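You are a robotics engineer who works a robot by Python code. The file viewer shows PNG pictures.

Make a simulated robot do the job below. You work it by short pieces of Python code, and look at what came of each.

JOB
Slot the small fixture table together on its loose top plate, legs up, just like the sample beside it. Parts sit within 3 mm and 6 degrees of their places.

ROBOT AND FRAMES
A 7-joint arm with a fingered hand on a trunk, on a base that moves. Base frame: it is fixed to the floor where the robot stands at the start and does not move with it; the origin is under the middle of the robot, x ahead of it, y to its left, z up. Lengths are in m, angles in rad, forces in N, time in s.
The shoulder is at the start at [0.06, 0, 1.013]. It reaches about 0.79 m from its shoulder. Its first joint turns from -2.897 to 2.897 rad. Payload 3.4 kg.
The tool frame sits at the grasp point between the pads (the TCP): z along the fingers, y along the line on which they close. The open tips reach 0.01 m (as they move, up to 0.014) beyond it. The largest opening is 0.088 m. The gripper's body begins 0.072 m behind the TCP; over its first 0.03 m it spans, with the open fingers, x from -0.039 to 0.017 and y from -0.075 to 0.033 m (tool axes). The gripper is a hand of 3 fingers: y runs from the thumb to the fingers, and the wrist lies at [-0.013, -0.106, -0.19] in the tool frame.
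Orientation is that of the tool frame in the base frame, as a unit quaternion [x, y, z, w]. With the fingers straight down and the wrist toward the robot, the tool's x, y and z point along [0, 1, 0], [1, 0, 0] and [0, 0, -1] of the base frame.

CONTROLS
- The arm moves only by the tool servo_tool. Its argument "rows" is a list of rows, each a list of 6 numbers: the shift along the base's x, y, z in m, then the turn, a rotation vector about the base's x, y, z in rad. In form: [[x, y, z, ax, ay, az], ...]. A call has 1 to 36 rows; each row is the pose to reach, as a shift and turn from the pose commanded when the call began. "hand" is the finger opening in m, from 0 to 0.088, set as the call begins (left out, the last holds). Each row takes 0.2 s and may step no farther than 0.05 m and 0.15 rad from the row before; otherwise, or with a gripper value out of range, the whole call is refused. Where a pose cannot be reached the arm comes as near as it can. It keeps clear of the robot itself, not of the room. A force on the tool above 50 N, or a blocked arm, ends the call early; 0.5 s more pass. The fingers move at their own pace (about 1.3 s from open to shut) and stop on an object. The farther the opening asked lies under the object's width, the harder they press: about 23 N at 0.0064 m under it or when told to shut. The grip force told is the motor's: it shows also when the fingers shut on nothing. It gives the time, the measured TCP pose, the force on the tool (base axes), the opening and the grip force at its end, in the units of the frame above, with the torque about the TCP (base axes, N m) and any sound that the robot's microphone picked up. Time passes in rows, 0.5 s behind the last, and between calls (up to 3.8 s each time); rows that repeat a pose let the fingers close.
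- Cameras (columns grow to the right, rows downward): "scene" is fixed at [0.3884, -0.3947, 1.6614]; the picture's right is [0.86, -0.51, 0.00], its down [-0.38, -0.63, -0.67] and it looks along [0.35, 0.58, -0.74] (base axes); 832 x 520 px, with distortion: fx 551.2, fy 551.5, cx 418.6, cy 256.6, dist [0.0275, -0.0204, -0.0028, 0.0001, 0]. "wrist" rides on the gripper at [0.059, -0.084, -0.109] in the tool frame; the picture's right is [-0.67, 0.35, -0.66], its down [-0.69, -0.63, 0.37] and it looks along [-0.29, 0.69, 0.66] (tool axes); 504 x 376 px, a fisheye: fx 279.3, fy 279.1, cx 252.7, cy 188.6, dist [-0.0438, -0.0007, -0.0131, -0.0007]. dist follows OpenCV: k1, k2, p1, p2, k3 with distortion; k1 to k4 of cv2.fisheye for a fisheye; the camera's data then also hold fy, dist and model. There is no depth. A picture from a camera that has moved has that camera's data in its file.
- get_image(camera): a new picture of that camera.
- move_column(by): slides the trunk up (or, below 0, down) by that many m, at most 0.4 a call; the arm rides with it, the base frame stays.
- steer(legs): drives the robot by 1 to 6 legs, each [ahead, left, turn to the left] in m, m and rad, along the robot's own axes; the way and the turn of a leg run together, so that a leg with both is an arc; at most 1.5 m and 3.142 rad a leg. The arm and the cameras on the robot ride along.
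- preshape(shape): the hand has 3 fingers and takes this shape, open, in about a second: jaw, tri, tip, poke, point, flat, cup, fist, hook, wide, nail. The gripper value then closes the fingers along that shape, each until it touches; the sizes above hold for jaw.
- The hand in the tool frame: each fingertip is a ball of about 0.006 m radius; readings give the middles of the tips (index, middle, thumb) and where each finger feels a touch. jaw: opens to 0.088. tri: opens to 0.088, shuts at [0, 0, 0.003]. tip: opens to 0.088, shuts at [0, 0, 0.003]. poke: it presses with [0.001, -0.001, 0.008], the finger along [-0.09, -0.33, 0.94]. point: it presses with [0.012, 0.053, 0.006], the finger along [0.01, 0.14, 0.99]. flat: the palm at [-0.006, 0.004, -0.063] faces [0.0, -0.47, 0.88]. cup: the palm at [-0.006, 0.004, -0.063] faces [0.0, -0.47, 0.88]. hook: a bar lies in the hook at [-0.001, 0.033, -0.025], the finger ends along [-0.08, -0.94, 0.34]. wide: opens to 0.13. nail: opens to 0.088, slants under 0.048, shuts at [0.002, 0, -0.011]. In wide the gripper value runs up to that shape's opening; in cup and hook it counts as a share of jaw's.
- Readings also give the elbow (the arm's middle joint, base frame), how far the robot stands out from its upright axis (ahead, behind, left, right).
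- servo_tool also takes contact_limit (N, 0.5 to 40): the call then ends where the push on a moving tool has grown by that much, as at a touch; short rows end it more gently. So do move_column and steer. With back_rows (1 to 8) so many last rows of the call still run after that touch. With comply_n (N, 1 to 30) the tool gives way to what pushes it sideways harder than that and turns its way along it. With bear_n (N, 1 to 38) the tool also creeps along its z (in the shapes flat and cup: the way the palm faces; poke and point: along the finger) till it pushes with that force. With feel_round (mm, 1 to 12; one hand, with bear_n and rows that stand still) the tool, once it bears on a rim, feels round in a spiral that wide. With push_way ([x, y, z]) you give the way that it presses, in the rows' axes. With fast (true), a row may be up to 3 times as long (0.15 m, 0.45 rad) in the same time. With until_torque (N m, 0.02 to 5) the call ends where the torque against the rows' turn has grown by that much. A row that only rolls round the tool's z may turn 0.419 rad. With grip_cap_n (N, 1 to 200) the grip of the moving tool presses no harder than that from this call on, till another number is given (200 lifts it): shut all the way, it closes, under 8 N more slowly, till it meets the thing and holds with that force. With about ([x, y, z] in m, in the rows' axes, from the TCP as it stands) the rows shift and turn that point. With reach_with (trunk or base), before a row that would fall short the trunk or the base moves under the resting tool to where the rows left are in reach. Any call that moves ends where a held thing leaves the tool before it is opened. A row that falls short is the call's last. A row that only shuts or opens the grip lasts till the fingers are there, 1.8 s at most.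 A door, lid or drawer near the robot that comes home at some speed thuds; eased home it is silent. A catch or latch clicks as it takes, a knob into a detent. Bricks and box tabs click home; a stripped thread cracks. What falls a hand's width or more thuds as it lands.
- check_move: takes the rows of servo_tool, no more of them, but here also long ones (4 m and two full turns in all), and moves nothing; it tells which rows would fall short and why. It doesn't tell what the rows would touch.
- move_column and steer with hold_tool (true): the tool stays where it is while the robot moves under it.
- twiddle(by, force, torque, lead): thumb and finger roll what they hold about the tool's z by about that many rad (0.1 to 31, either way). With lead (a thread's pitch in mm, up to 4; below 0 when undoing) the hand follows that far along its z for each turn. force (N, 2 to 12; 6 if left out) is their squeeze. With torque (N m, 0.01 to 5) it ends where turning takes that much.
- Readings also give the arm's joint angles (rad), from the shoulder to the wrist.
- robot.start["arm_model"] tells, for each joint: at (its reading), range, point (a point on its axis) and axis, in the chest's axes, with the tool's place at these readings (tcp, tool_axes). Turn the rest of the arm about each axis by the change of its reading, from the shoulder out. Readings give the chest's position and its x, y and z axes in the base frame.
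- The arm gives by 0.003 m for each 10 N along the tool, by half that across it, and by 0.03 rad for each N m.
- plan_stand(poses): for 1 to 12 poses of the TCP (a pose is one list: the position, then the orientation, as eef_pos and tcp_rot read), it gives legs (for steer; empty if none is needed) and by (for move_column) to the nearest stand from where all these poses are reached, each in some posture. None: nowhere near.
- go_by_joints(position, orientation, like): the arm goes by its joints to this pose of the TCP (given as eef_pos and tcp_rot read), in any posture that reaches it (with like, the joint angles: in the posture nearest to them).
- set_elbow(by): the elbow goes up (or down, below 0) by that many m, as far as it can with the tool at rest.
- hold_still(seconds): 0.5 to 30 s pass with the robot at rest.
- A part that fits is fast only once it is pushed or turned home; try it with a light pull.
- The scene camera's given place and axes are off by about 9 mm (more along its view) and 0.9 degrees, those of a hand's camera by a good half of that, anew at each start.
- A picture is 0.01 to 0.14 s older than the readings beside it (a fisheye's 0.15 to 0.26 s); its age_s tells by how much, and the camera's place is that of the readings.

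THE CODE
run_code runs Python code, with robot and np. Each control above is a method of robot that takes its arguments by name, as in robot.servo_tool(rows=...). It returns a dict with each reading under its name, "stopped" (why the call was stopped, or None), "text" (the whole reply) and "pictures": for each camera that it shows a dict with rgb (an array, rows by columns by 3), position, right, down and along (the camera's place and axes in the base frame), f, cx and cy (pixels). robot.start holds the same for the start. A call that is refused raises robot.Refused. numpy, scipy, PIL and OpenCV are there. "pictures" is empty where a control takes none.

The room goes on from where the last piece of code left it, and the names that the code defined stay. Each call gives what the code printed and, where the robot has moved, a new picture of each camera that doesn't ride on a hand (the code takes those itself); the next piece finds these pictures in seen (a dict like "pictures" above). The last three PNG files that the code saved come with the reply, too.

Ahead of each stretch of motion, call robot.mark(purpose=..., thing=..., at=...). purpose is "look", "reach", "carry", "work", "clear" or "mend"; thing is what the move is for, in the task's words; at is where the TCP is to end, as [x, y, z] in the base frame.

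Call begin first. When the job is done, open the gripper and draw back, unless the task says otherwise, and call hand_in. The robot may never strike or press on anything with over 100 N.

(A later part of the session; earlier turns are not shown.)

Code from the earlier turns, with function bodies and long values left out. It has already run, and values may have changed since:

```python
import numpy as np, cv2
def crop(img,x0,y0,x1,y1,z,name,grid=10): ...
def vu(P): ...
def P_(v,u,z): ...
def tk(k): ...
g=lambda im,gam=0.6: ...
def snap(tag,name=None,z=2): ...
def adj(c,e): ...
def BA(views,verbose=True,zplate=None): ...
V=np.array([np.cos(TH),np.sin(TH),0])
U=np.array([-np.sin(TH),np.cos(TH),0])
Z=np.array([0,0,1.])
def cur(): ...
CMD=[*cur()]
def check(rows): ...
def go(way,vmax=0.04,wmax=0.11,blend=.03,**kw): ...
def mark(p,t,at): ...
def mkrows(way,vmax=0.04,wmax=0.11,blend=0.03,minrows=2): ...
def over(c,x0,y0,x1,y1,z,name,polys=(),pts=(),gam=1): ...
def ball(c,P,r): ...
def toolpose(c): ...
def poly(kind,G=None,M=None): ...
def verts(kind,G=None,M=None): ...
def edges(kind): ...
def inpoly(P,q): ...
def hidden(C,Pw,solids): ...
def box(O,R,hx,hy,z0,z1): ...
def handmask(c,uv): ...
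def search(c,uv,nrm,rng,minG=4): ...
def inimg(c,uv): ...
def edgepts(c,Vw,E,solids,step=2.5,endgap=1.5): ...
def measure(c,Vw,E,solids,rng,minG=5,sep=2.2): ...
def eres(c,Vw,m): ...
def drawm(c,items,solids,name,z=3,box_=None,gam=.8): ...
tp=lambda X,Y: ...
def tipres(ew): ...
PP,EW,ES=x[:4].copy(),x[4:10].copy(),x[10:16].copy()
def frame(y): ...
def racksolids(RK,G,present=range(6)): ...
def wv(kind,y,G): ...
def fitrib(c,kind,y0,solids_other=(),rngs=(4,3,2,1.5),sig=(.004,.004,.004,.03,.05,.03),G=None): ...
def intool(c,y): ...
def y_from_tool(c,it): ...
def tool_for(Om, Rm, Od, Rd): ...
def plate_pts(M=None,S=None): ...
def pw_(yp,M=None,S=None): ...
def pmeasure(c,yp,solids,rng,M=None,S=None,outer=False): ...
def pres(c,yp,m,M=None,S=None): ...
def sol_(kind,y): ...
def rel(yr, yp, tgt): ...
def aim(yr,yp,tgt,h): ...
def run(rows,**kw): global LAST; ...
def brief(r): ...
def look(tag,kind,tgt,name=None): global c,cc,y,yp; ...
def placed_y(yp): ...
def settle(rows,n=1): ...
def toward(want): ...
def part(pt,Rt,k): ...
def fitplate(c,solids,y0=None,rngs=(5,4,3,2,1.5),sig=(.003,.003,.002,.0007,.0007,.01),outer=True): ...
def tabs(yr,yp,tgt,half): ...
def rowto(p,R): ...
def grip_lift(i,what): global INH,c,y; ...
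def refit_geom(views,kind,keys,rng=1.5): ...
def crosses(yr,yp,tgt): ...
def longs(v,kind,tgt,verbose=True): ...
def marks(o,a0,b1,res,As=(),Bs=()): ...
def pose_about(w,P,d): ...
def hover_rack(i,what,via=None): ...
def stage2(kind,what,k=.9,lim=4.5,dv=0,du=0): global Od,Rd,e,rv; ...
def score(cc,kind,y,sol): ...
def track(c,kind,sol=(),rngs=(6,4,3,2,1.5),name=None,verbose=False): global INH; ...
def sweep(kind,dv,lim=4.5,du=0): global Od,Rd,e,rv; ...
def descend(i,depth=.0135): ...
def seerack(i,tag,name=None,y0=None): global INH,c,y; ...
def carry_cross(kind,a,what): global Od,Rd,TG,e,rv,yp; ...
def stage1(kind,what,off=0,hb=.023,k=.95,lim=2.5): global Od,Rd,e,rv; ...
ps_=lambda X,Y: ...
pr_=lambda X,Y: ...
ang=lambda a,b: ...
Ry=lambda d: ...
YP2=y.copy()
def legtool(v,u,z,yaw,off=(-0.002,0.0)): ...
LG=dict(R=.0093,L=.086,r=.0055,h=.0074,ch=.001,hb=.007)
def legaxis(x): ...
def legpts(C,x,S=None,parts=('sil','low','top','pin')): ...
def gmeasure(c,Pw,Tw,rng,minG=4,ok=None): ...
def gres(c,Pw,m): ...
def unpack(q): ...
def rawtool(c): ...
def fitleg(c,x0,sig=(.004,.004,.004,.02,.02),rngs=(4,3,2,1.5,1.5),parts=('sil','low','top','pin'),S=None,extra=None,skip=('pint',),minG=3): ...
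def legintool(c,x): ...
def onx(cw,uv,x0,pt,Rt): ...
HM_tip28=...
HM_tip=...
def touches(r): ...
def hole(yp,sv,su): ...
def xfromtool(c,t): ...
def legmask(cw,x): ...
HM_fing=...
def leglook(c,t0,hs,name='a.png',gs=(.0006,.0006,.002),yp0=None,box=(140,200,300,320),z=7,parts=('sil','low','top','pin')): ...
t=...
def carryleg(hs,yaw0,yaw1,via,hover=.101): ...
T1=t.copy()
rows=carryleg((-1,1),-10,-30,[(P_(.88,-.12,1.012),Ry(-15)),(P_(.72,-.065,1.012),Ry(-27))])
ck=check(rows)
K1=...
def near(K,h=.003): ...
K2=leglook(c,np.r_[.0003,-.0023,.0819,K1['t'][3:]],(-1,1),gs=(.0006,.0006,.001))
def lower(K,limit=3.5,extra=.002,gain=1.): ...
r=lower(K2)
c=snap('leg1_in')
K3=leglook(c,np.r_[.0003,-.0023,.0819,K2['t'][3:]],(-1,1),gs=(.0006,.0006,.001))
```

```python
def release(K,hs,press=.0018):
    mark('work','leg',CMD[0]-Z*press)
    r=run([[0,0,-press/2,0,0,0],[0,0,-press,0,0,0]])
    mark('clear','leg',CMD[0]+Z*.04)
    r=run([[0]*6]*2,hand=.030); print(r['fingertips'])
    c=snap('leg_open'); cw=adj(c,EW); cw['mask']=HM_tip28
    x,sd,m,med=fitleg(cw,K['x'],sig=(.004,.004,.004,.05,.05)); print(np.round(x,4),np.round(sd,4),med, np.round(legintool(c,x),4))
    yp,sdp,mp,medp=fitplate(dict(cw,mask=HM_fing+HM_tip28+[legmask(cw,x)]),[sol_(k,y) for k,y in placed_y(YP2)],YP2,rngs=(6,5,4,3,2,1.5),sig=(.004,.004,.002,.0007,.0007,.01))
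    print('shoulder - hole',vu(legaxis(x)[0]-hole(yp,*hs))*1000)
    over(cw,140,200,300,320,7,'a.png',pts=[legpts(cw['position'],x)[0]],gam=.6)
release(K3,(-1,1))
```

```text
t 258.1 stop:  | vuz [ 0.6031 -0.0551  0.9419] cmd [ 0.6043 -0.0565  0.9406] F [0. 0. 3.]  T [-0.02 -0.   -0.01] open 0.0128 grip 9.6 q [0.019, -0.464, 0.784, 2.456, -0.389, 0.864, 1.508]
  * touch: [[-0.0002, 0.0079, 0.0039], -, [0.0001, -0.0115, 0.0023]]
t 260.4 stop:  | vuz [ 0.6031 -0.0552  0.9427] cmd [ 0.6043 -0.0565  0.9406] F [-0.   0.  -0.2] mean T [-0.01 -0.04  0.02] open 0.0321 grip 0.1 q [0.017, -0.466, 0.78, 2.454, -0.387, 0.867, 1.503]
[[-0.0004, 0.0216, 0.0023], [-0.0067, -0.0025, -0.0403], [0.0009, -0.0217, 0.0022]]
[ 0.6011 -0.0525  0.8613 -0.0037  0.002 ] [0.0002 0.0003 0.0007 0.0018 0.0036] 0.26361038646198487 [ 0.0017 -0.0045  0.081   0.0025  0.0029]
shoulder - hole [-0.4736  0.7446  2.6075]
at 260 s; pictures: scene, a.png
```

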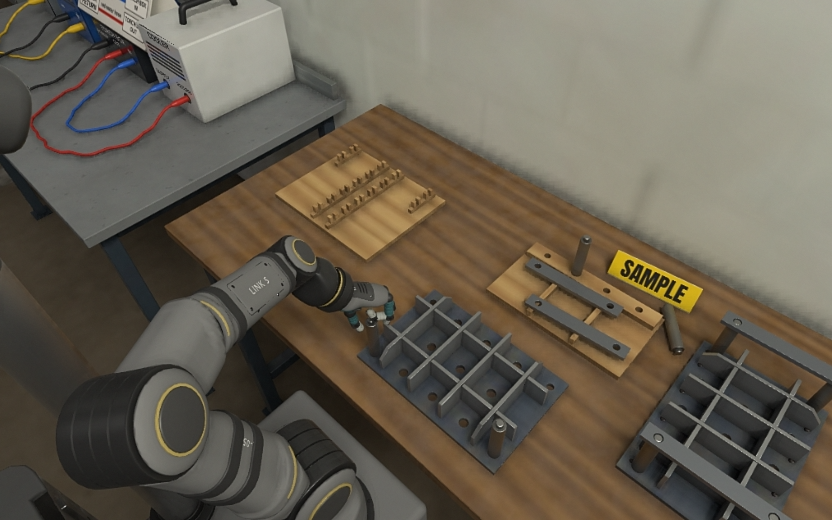

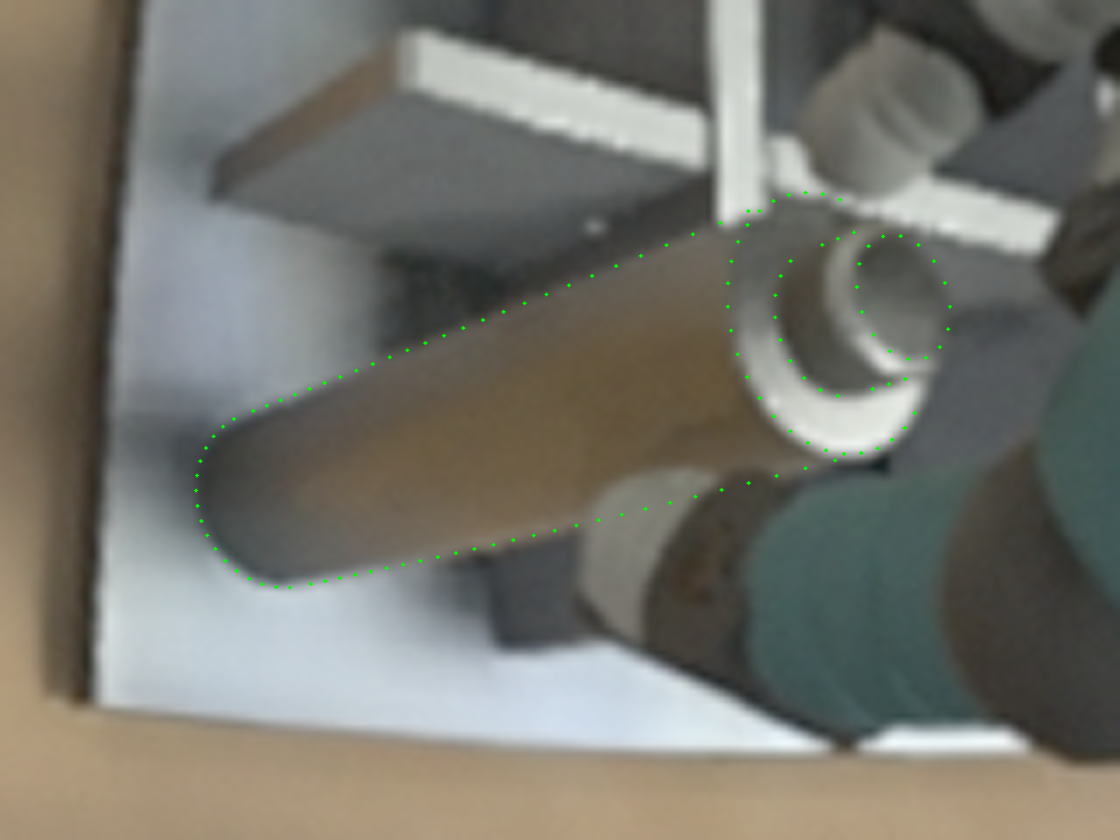

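```python
for k in('R','L','r','h'): LG[k]*=1.013
print(LG)
p0=CMD[0].copy(); G=P_(.9778,-.2148,.9595)
mark('reach','leg',G)
way=[(p0+Z*.03,Ry(-30)),(p0+Z*.06+V*.03-U*.012,Ry(-28)),(P_(.93,-.197,1.003),Ry(-5)),(G+Z*.043,Ry(-5)),(G,Ry(-5))]
rows=settle(mkrows(way,vmax=.04,blend=.02),3); print(len(rows))
ck=check(rows)
if 'every row is in reach' in ck['text']:
    r=run(rows); print(r['fingertips'])
    c=snap('leg2_at','w.png',2); cw=adj(c,EW); cw['mask']=HM_tip28
    x,sd,m,med=fitleg(cw,[.978,-.2145,.8735,0,0],sig=(.004,.004,.001,.002,.002),rngs=(6,5,4,3,2,1.5)); print(np.round(x,4),len(m['idx']),round(med,2)); t=legintool(c,x); print(np.round(t,4),vu(toolpose(c)[0]))
    over(cw,150,170,330,320,6,'a.png',pts=[legpts(cw['position'],x)[0]],gam=.7)
```

```text
{'R': np.float64(0.00989113750805631), 'L': np.float64(0.08904386797466454), 'r': np.float64(0.0055725179828244875), 'h': np.float64(0.007491226753891072), 'ch': 0.001, 'hb': 0.007}
17
check: every row is in reach | fingertips at the last pose, as now bent (base frame): [[1.019, 0.054, 0.956], [0.997, 0.042, 0.999], [0.977, 0.046, 0.957]]
t 264.6 stop:  | vuz [ 0.9777 -0.2135  0.959 ] cmd [ 0.9778 -0.2148  0.9595] F [ 0.   0.1 -0.1] mean T [ 0.03 -0.01 -0.01] open 0.0321 grip 0.0 q [0.239, 0.752, 0.323, 1.059, -0.36, 0.73, 0.225]
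[[-0.0004, 0.0216, 0.0023], [-0.0067, -0.0025, -0.0403], [0.0009, -0.0217, 0.0022]]
[ 0.978  -0.215   0.8741 -0.0014 -0.0028] 96 0.17
[-0.0008  0.0003  0.0845  0.0023  0.0032] [ 0.9777 -0.2144  0.9586]
at 265 s; pictures: scene, w.png, a.png
```

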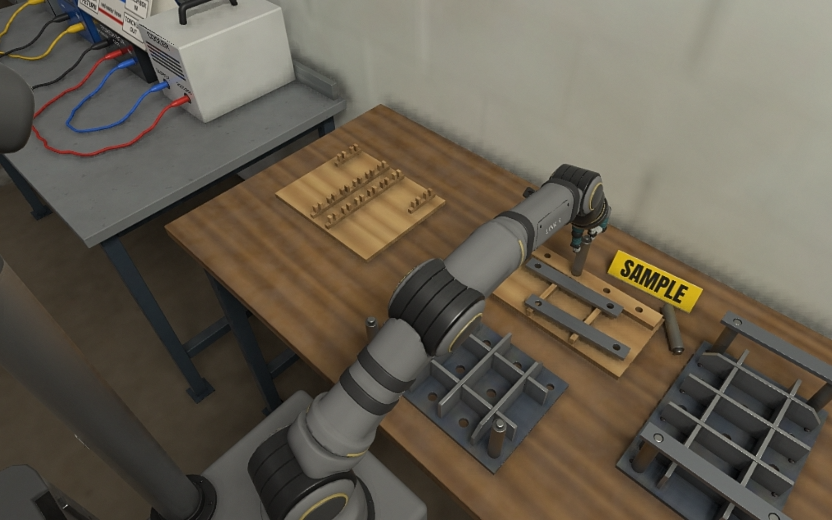

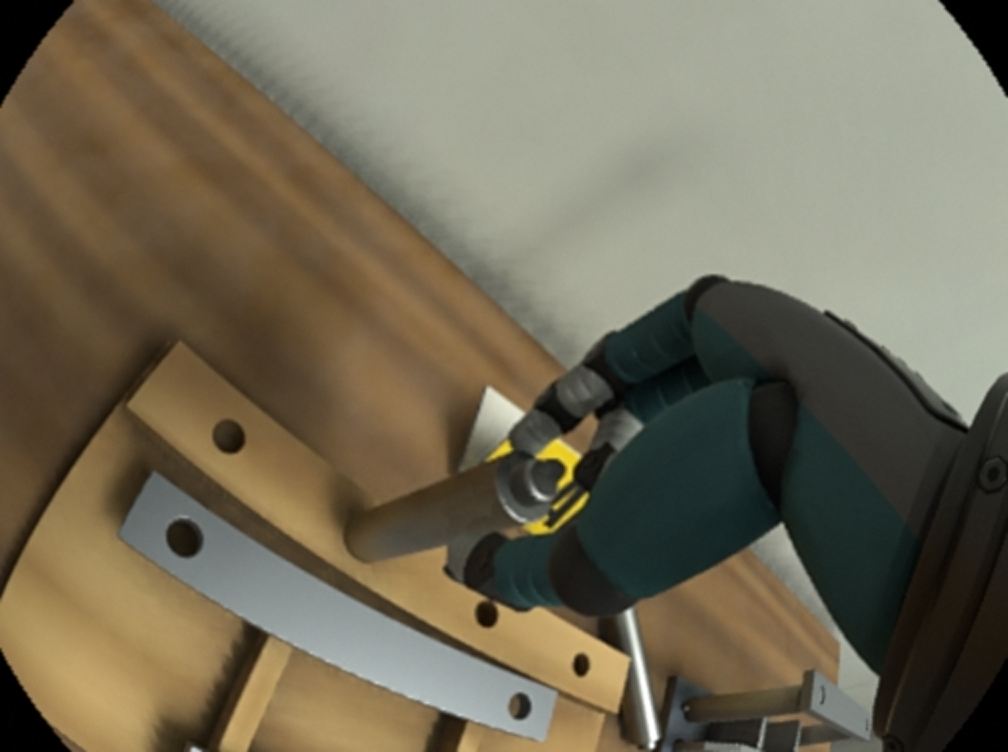

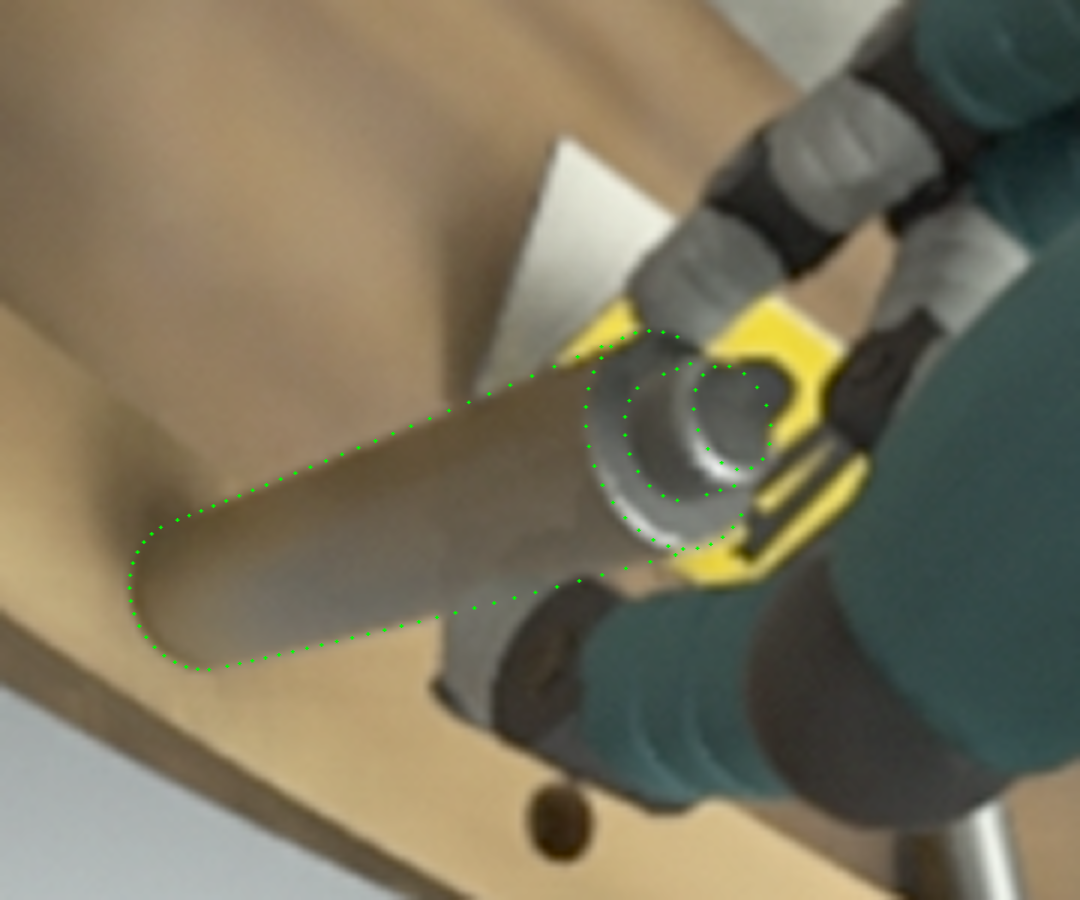

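```python
d=-CMD[1][:,0]*.0011-Z*.0015
r=run([[*d,0,0,0]])
c=snap('leg2_at2'); cw=adj(c,EW); cw['mask']=HM_tip28
x,sd,m,med=fitleg(cw,x,sig=(.004,.004,.001,.002,.002),rngs=(4,3,2,1.5)); t=legintool(c,x); print(np.round(t,4))
if -.001<t[0]<.0012:
    r=run([[0]*6]*2,hand=0,grip_cap_n=10); print(r['fingertips'])
    c=snap('leg2_grip','w.png',2); cw=adj(c,EW); cw['mask']=HM_tip
    x,sd,m,med=fitleg(cw,x,sig=(.004,.004,.001,.03,.03),rngs=(4,3,2,1.5)); t=legintool(c,x); print(np.round(t,4))
```

```text
t 265.2 stop:  | vuz [ 0.9756 -0.2153  0.9563] cmd [ 0.9777 -0.2159  0.958 ] F [-0.5  1.2 -0.2]  T [0.01 0.02 0.  ] open 0.0321 grip 0.0 q [0.243, 0.752, 0.323, 1.061, -0.36, 0.726, 0.223]
[-0.0008  0.0014  0.0846  0.0021  0.0046]
t 266.8 stop:  | vuz [ 0.9756 -0.2153  0.9558] cmd [ 0.9777 -0.2159  0.958 ] F [0.4 0.2 0.2] mean T [-0.02 -0.03  0.01] open 0.0167 grip 10.0 q [0.243, 0.754, 0.323, 1.063, -0.36, 0.724, 0.223]
  * touch: [[0.0012, 0.0105, 0.0029], -, [-0.0001, -0.0102, 0.002]]
[[0.0014, 0.013, 0.003], [-0.0066, -0.0034, -0.0448], [0.0002, -0.0133, 0.0017]]
[-0.0001  0.0005  0.0832  0.0045  0.0133]
at 267 s; pictures: scene, w.png
```

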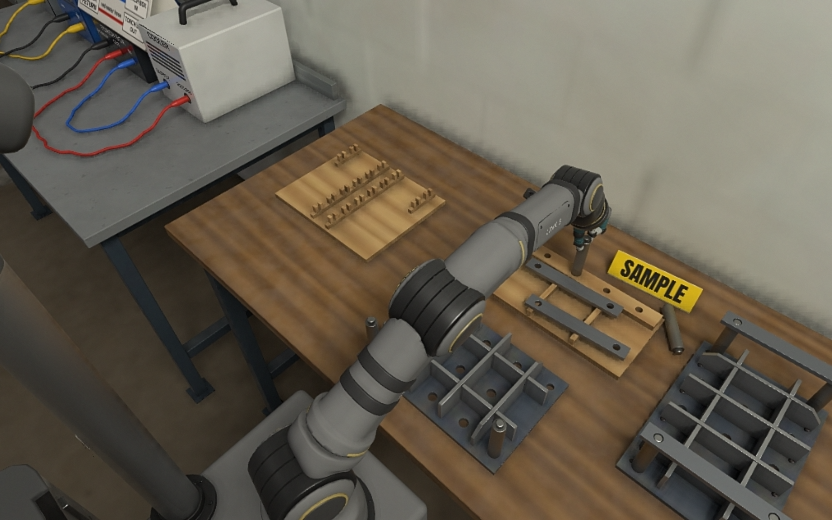

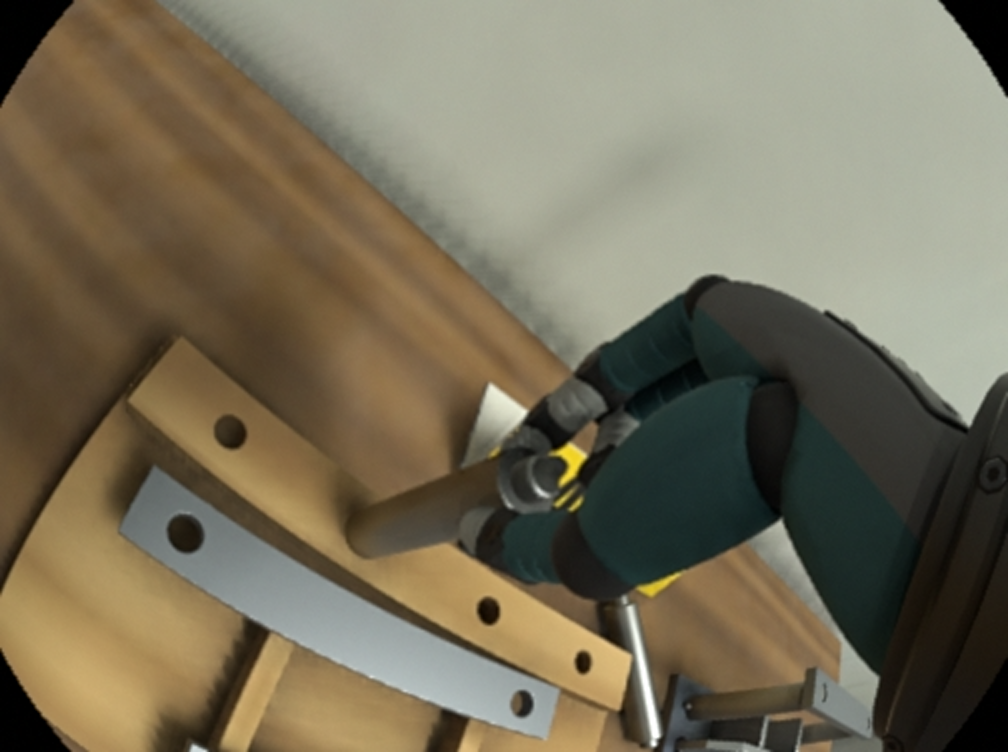

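```python
T1=t.copy()
rows=carryleg((1,1),-5,-20,[(P_(.88,-.145,1.010),Ry(-12))],hover=.102); print(len(rows))
ck=check(rows)
if 'every row is in reach' in ck['text']:
    r=run(rows); print(r['fingertips'])
    c=snap('leg2_over','w.png',2); K1=leglook(c,T1*[1,1,1,0,0],(1,1),gs=(.001,.0008,.0015))
```

```text
20
check: every row is in reach | fingertips at the last pose, as now bent (base frame): [[0.75, 0.146, 0.958], [0.733, 0.139, 1.006], [0.723, 0.147, 0.959]]
t 271.0 stop:  | vuz [ 0.7482 -0.0531  0.96  ] cmd [ 0.7503 -0.0533  0.9612] F [-0.4  0.1 -2.5] mean T [ 0.01 -0.01  0.02] open 0.0165 grip 10.2 q [-0.173, 0.03, 0.347, 2.049, -0.745, 0.771, 1.358]
  * touch: [[0.0014, 0.0103, 0.0029], -, [0.0017, -0.0091, 0.002]]
[[0.0009, 0.0141, 0.0028], [-0.0072, -0.0023, -0.0501], [0.0019, -0.0129, 0.0019]]
leg in tool [0.0015 0.0001 0.0827 0.0034 0.0076] sd [0.0002 0.0002 0.0005 0.0022 0.0024] 91 0.13
plate [ 0.6762 -0.182   0.8583 -0.     -0.001  -0.0004] [0.0003 0.0004 0.0005] 43 0.05
pin tip - hole (v,u,z) mm [-1.12  2.17 11.48] tilt v,u [-0.0052 -0.0013]
at 271 s; pictures: scene, w.png, a.png
```

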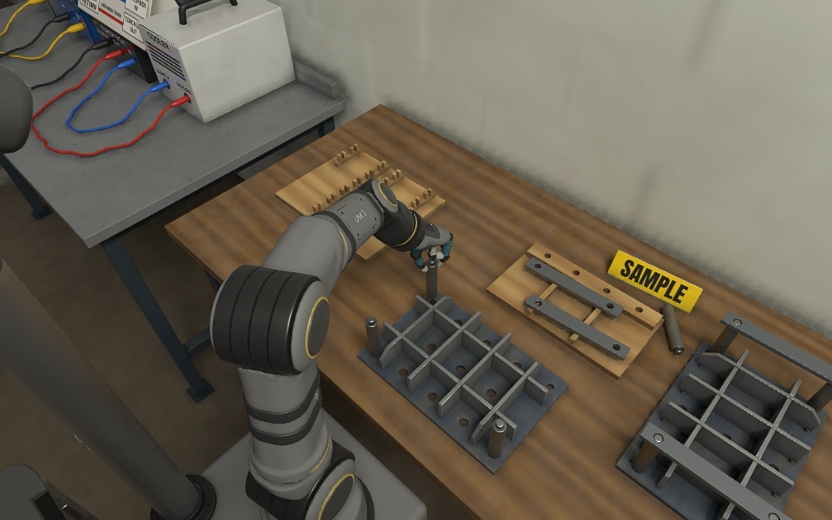

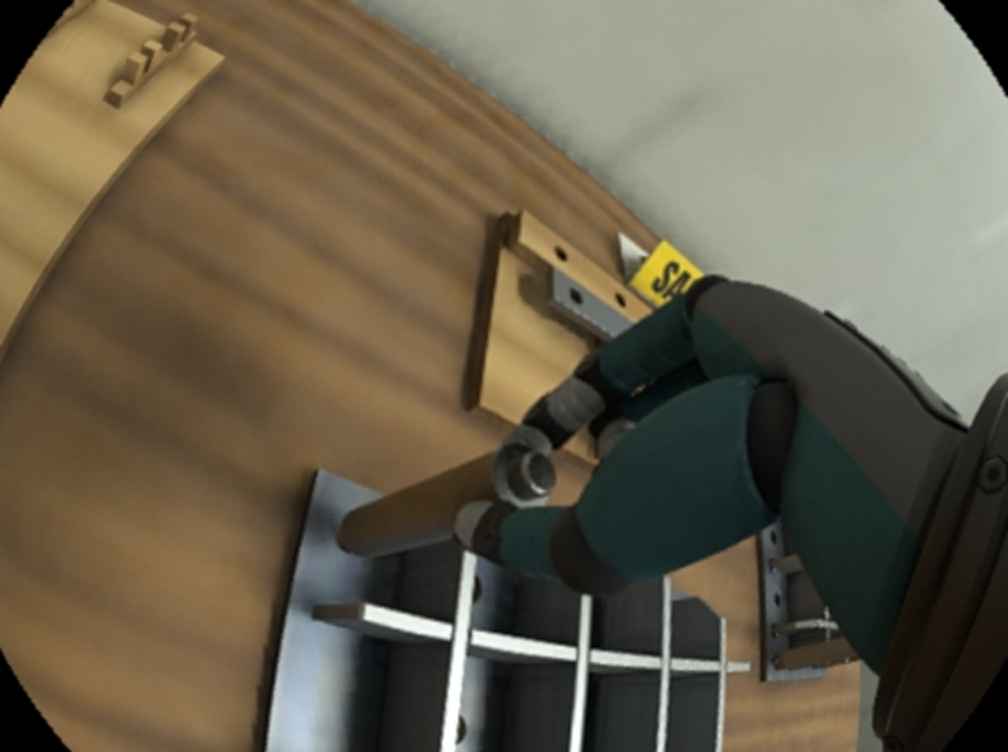

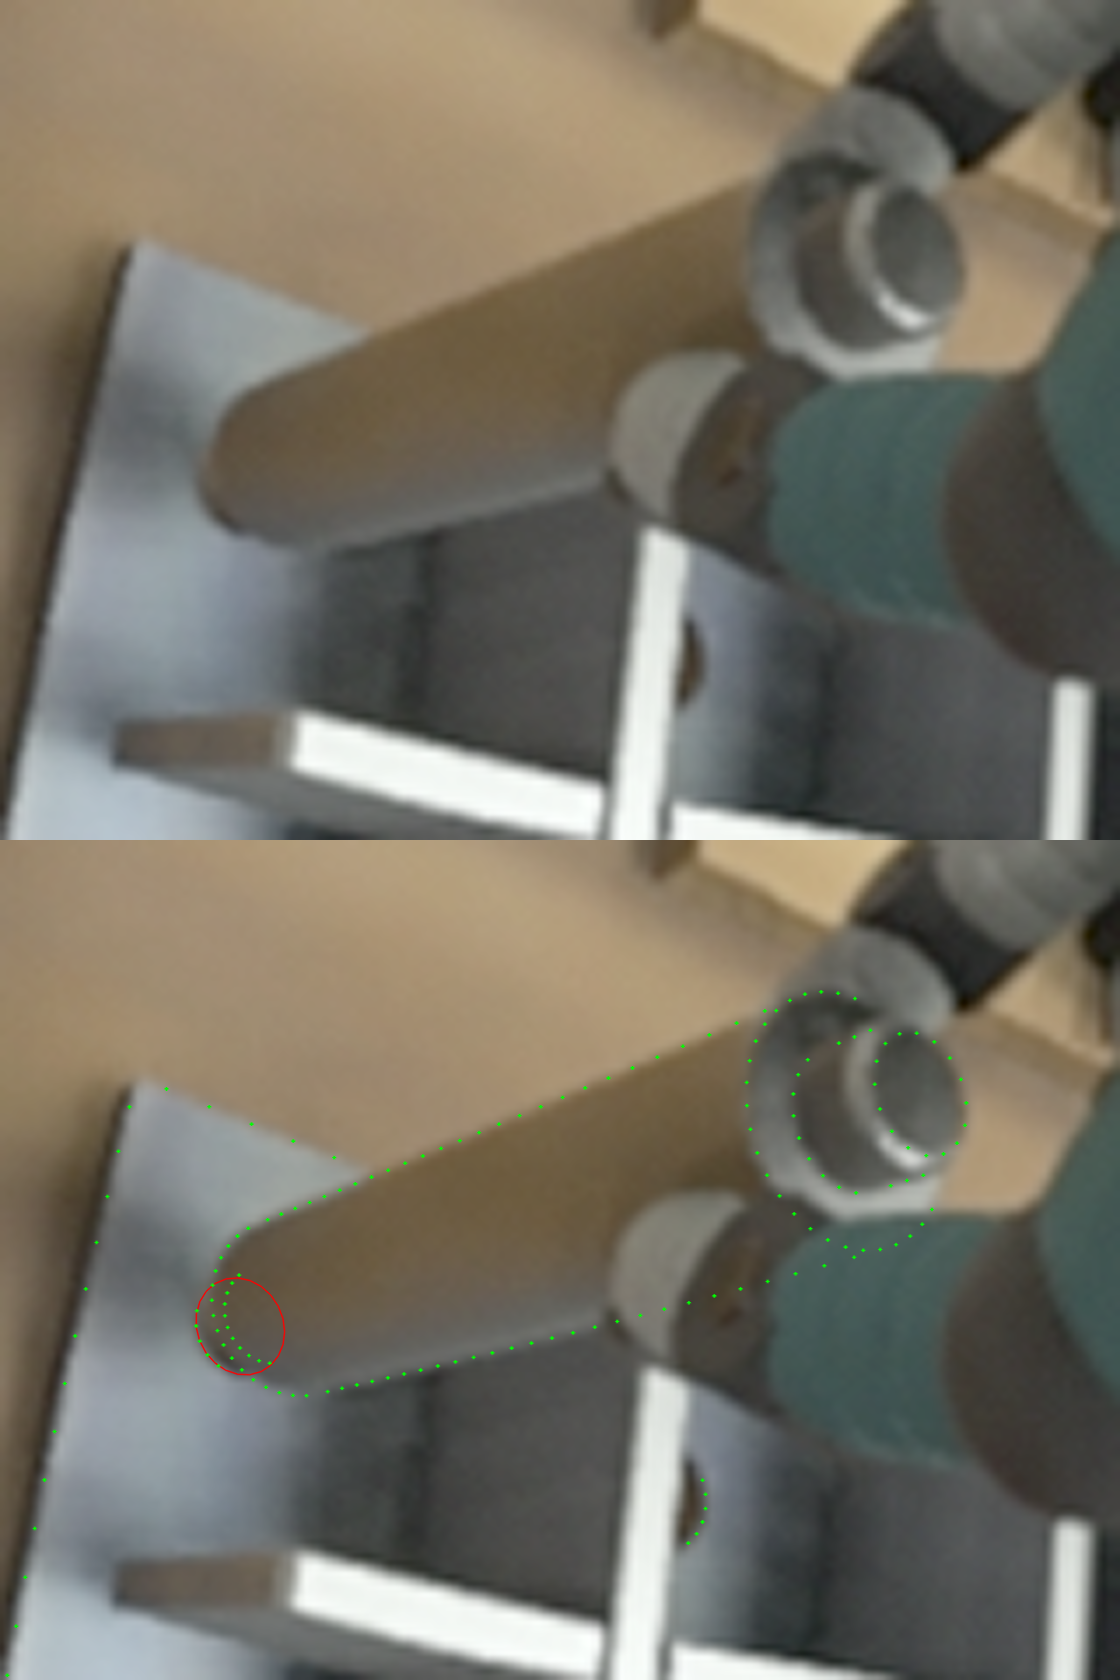

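```python
r=near(K1); c=snap('leg2_near'); K2=leglook(c,K1['t'],(1,1),gs=(.0006,.0006,.001))
e=(K2['H']-K2['tip'])[:2]
if np.linalg.norm(e)<.002:
    r=lower(K2); print(r['fingertips'])
    c=snap('leg2_in'); K3=leglook(c,K2['t'],(1,1),gs=(.0006,.0006,.001),name='b.png')
```

```text
t 272.3 stop:  | vuz [ 0.7484 -0.0549  0.9526] cmd [ 0.7514 -0.0555  0.9527] F [ 0.2  0.1 -2.1] mean T [ 0.02 -0.01  0.01] open 0.0165 grip 9.4 q [-0.169, 0.044, 0.342, 2.065, -0.77, 0.749, 1.381]
  * touch: [[0.0013, 0.0109, 0.003], -, [0.0024, -0.0088, 0.0019]]
leg in tool [ 0.0017 -0.0002  0.0822  0.0129  0.0114] sd [0.0002 0.0002 0.0004 0.0025 0.0028] 91 0.15
plate [ 0.674  -0.1817  0.8583  0.     -0.001  -0.001 ] [0.0003 0.0004 0.0006] 39 0.04
pin tip - hole (v,u,z) mm [1.1  0.6  3.99] tilt v,u [-0.012  -0.0096]
t 275.0 stop: stopped in row 9: the force on the tool changed by as much as was aske | vuz [ 0.7502 -0.0555  0.9419] cmd [ 0.7503 -0.0561  0.9419] F [-0.8 -0.1 -0.8]  T [ 0.03  0.01 -0.02] open 0.0164 grip 10.2 q [-0.173, 0.065, 0.342, 2.079, -0.805, 0.728, 1.422]
  * touch: [[0.0015, 0.0107, 0.0028], -, [0.0002, -0.0094, 0.0019]]
[[0.0009, 0.0141, 0.0028], [-0.0072, -0.0023, -0.0501], [0.0015, -0.013, 0.0022]]
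leg in tool [ 0.0012 -0.0004  0.0816  0.0075  0.0057] sd [0.0001 0.0002 0.0004 0.0019 0.0022] 90 0.14
plate [ 0.6768 -0.1832  0.857   0.     -0.001   0.0006] [0.0007 0.0005 0.0007] 29 0.04
pin tip - hole (v,u,z) mm [-1.2   0.95 -3.59] tilt v,u [-0.0038 -0.0057]
at 275 s; pictures: scene, a.png, b.png
```

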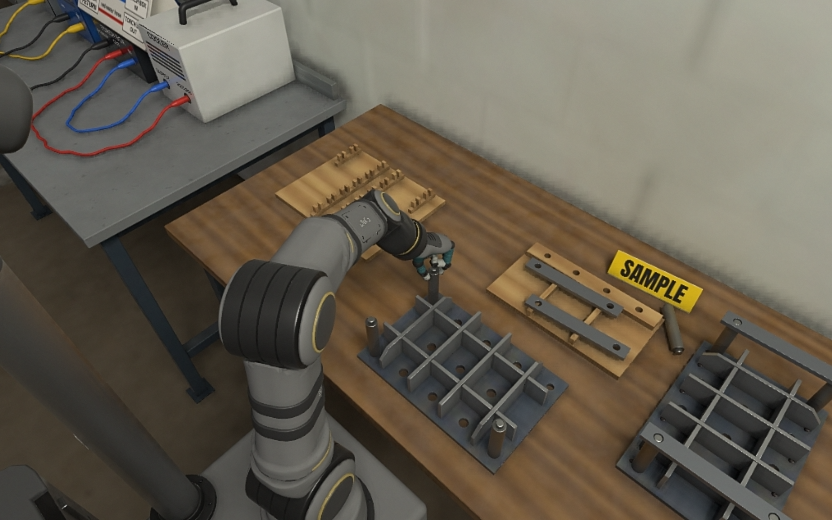

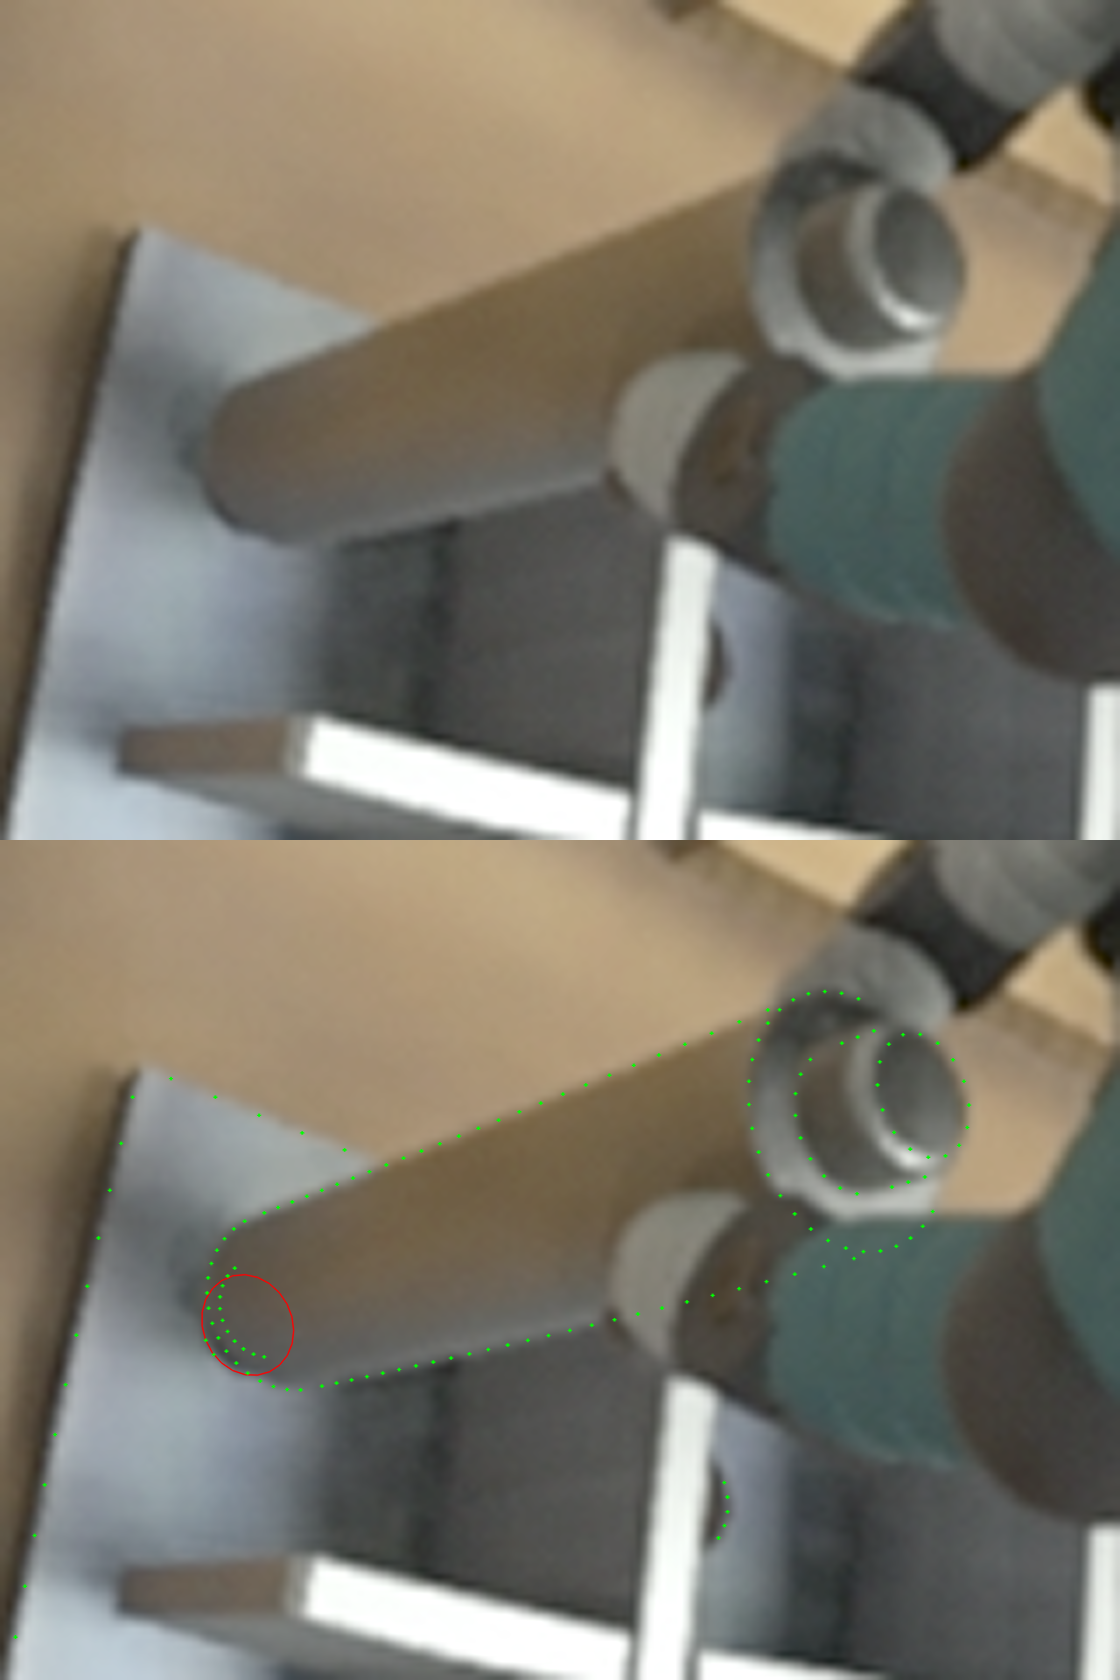

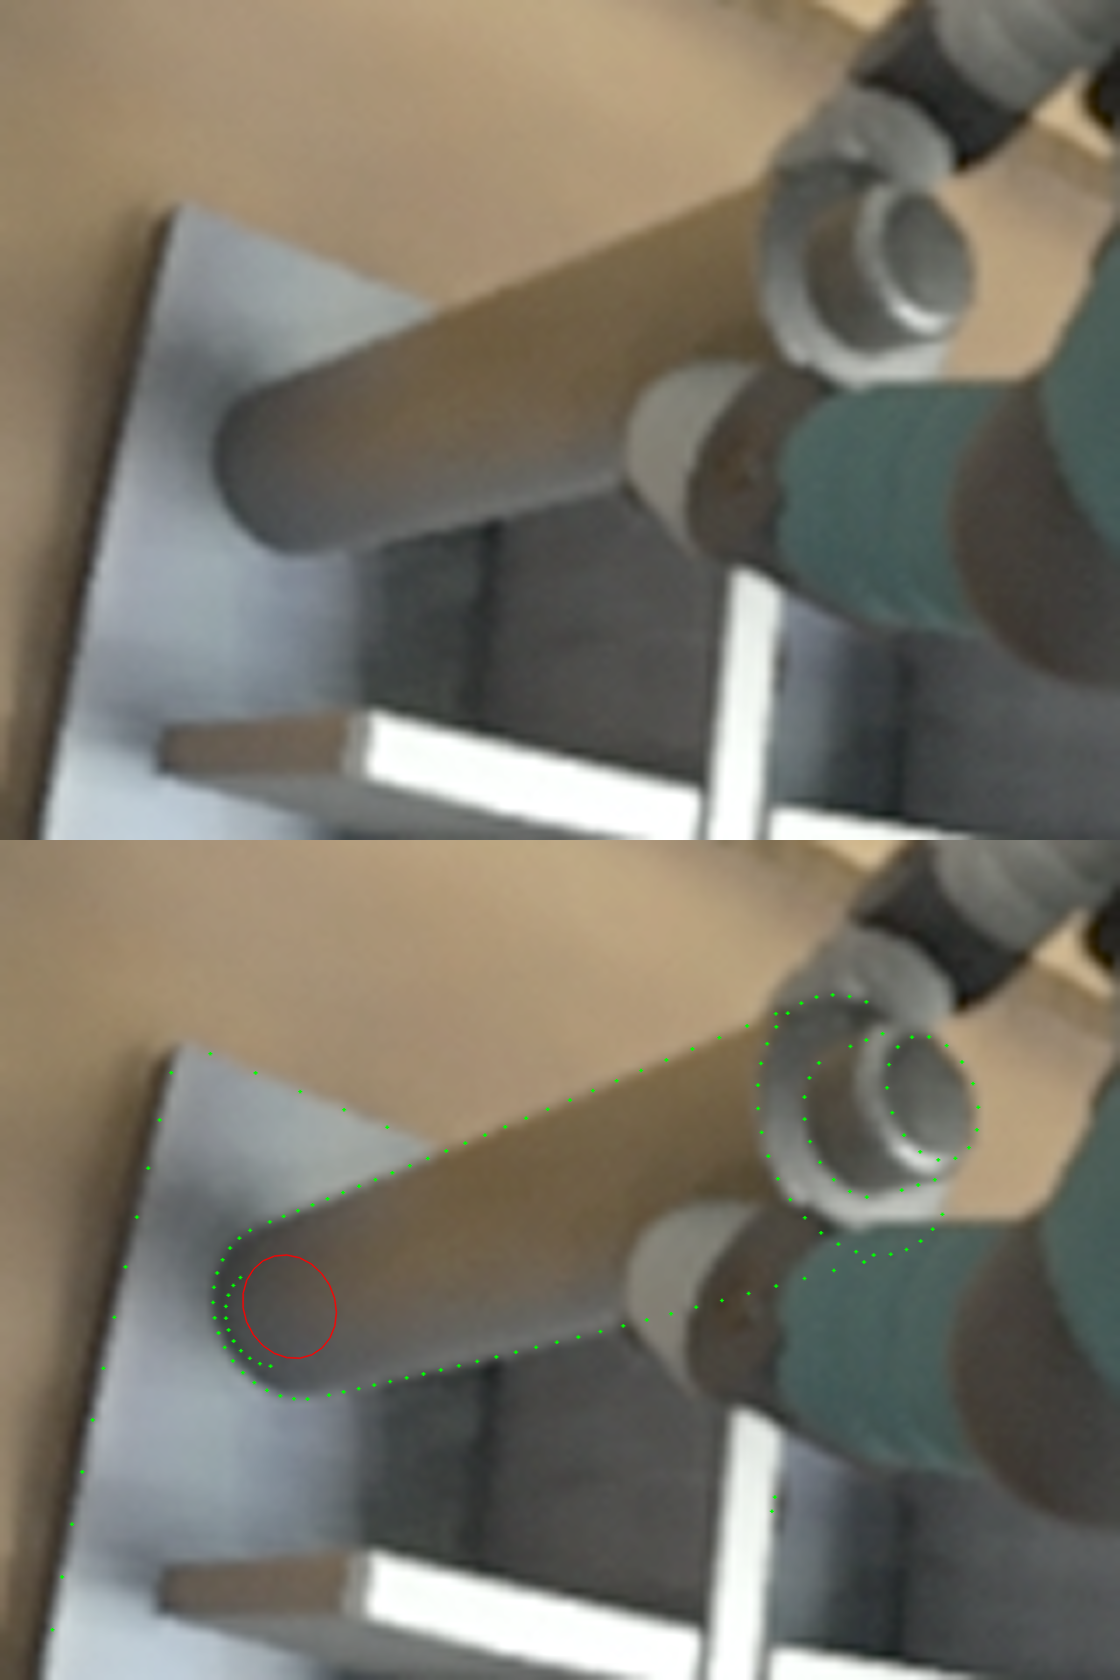

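```python
release(K3,(1,1))
cs=robot.get_image(camera='scene')['pictures']['scene']
crop(g(cs['rgb'],.8),630,270,740,380,9,'b.png')
```

```text
t 275.7 stop:  | vuz [ 0.7481 -0.0556  0.9403] cmd [ 0.7503 -0.0561  0.9401] F [0.7 0.4 3.3]  T [ 0.04 -0.02  0.01] open 0.017 grip 9.7 q [-0.175, 0.063, 0.342, 2.086, -0.812, 0.723, 1.429]
  * touch: [[0.0009, 0.0109, 0.0028], -, [0.0014, -0.0088, 0.0011]]
t 278.3 stop:  | vuz [ 0.7488 -0.0534  0.9419] cmd [ 0.7503 -0.0561  0.9401] F [-0.2  0.  -0.2] mean T [-0.01 -0.02 -0.03] open 0.03 grip 0.0 q [-0.175, 0.063, 0.342, 2.08, -0.805, 0.728, 1.422]
[[0.0002, 0.0211, 0.0034], [-0.0066, -0.0026, -0.0411], [-0.0001, -0.0229, 0.003]]
[ 0.7485 -0.0527  0.8588 -0.0011  0.0002] [0.0002 0.0002 0.0006 0.002  0.0027] 0.15558740194550288 [ 0.0016  0.0002  0.0829 -0.      0.0059]
shoulder - hole [ 0.2846 -0.422  -0.3025]
at 278 s; pictures: scene, a.png, b.png
```

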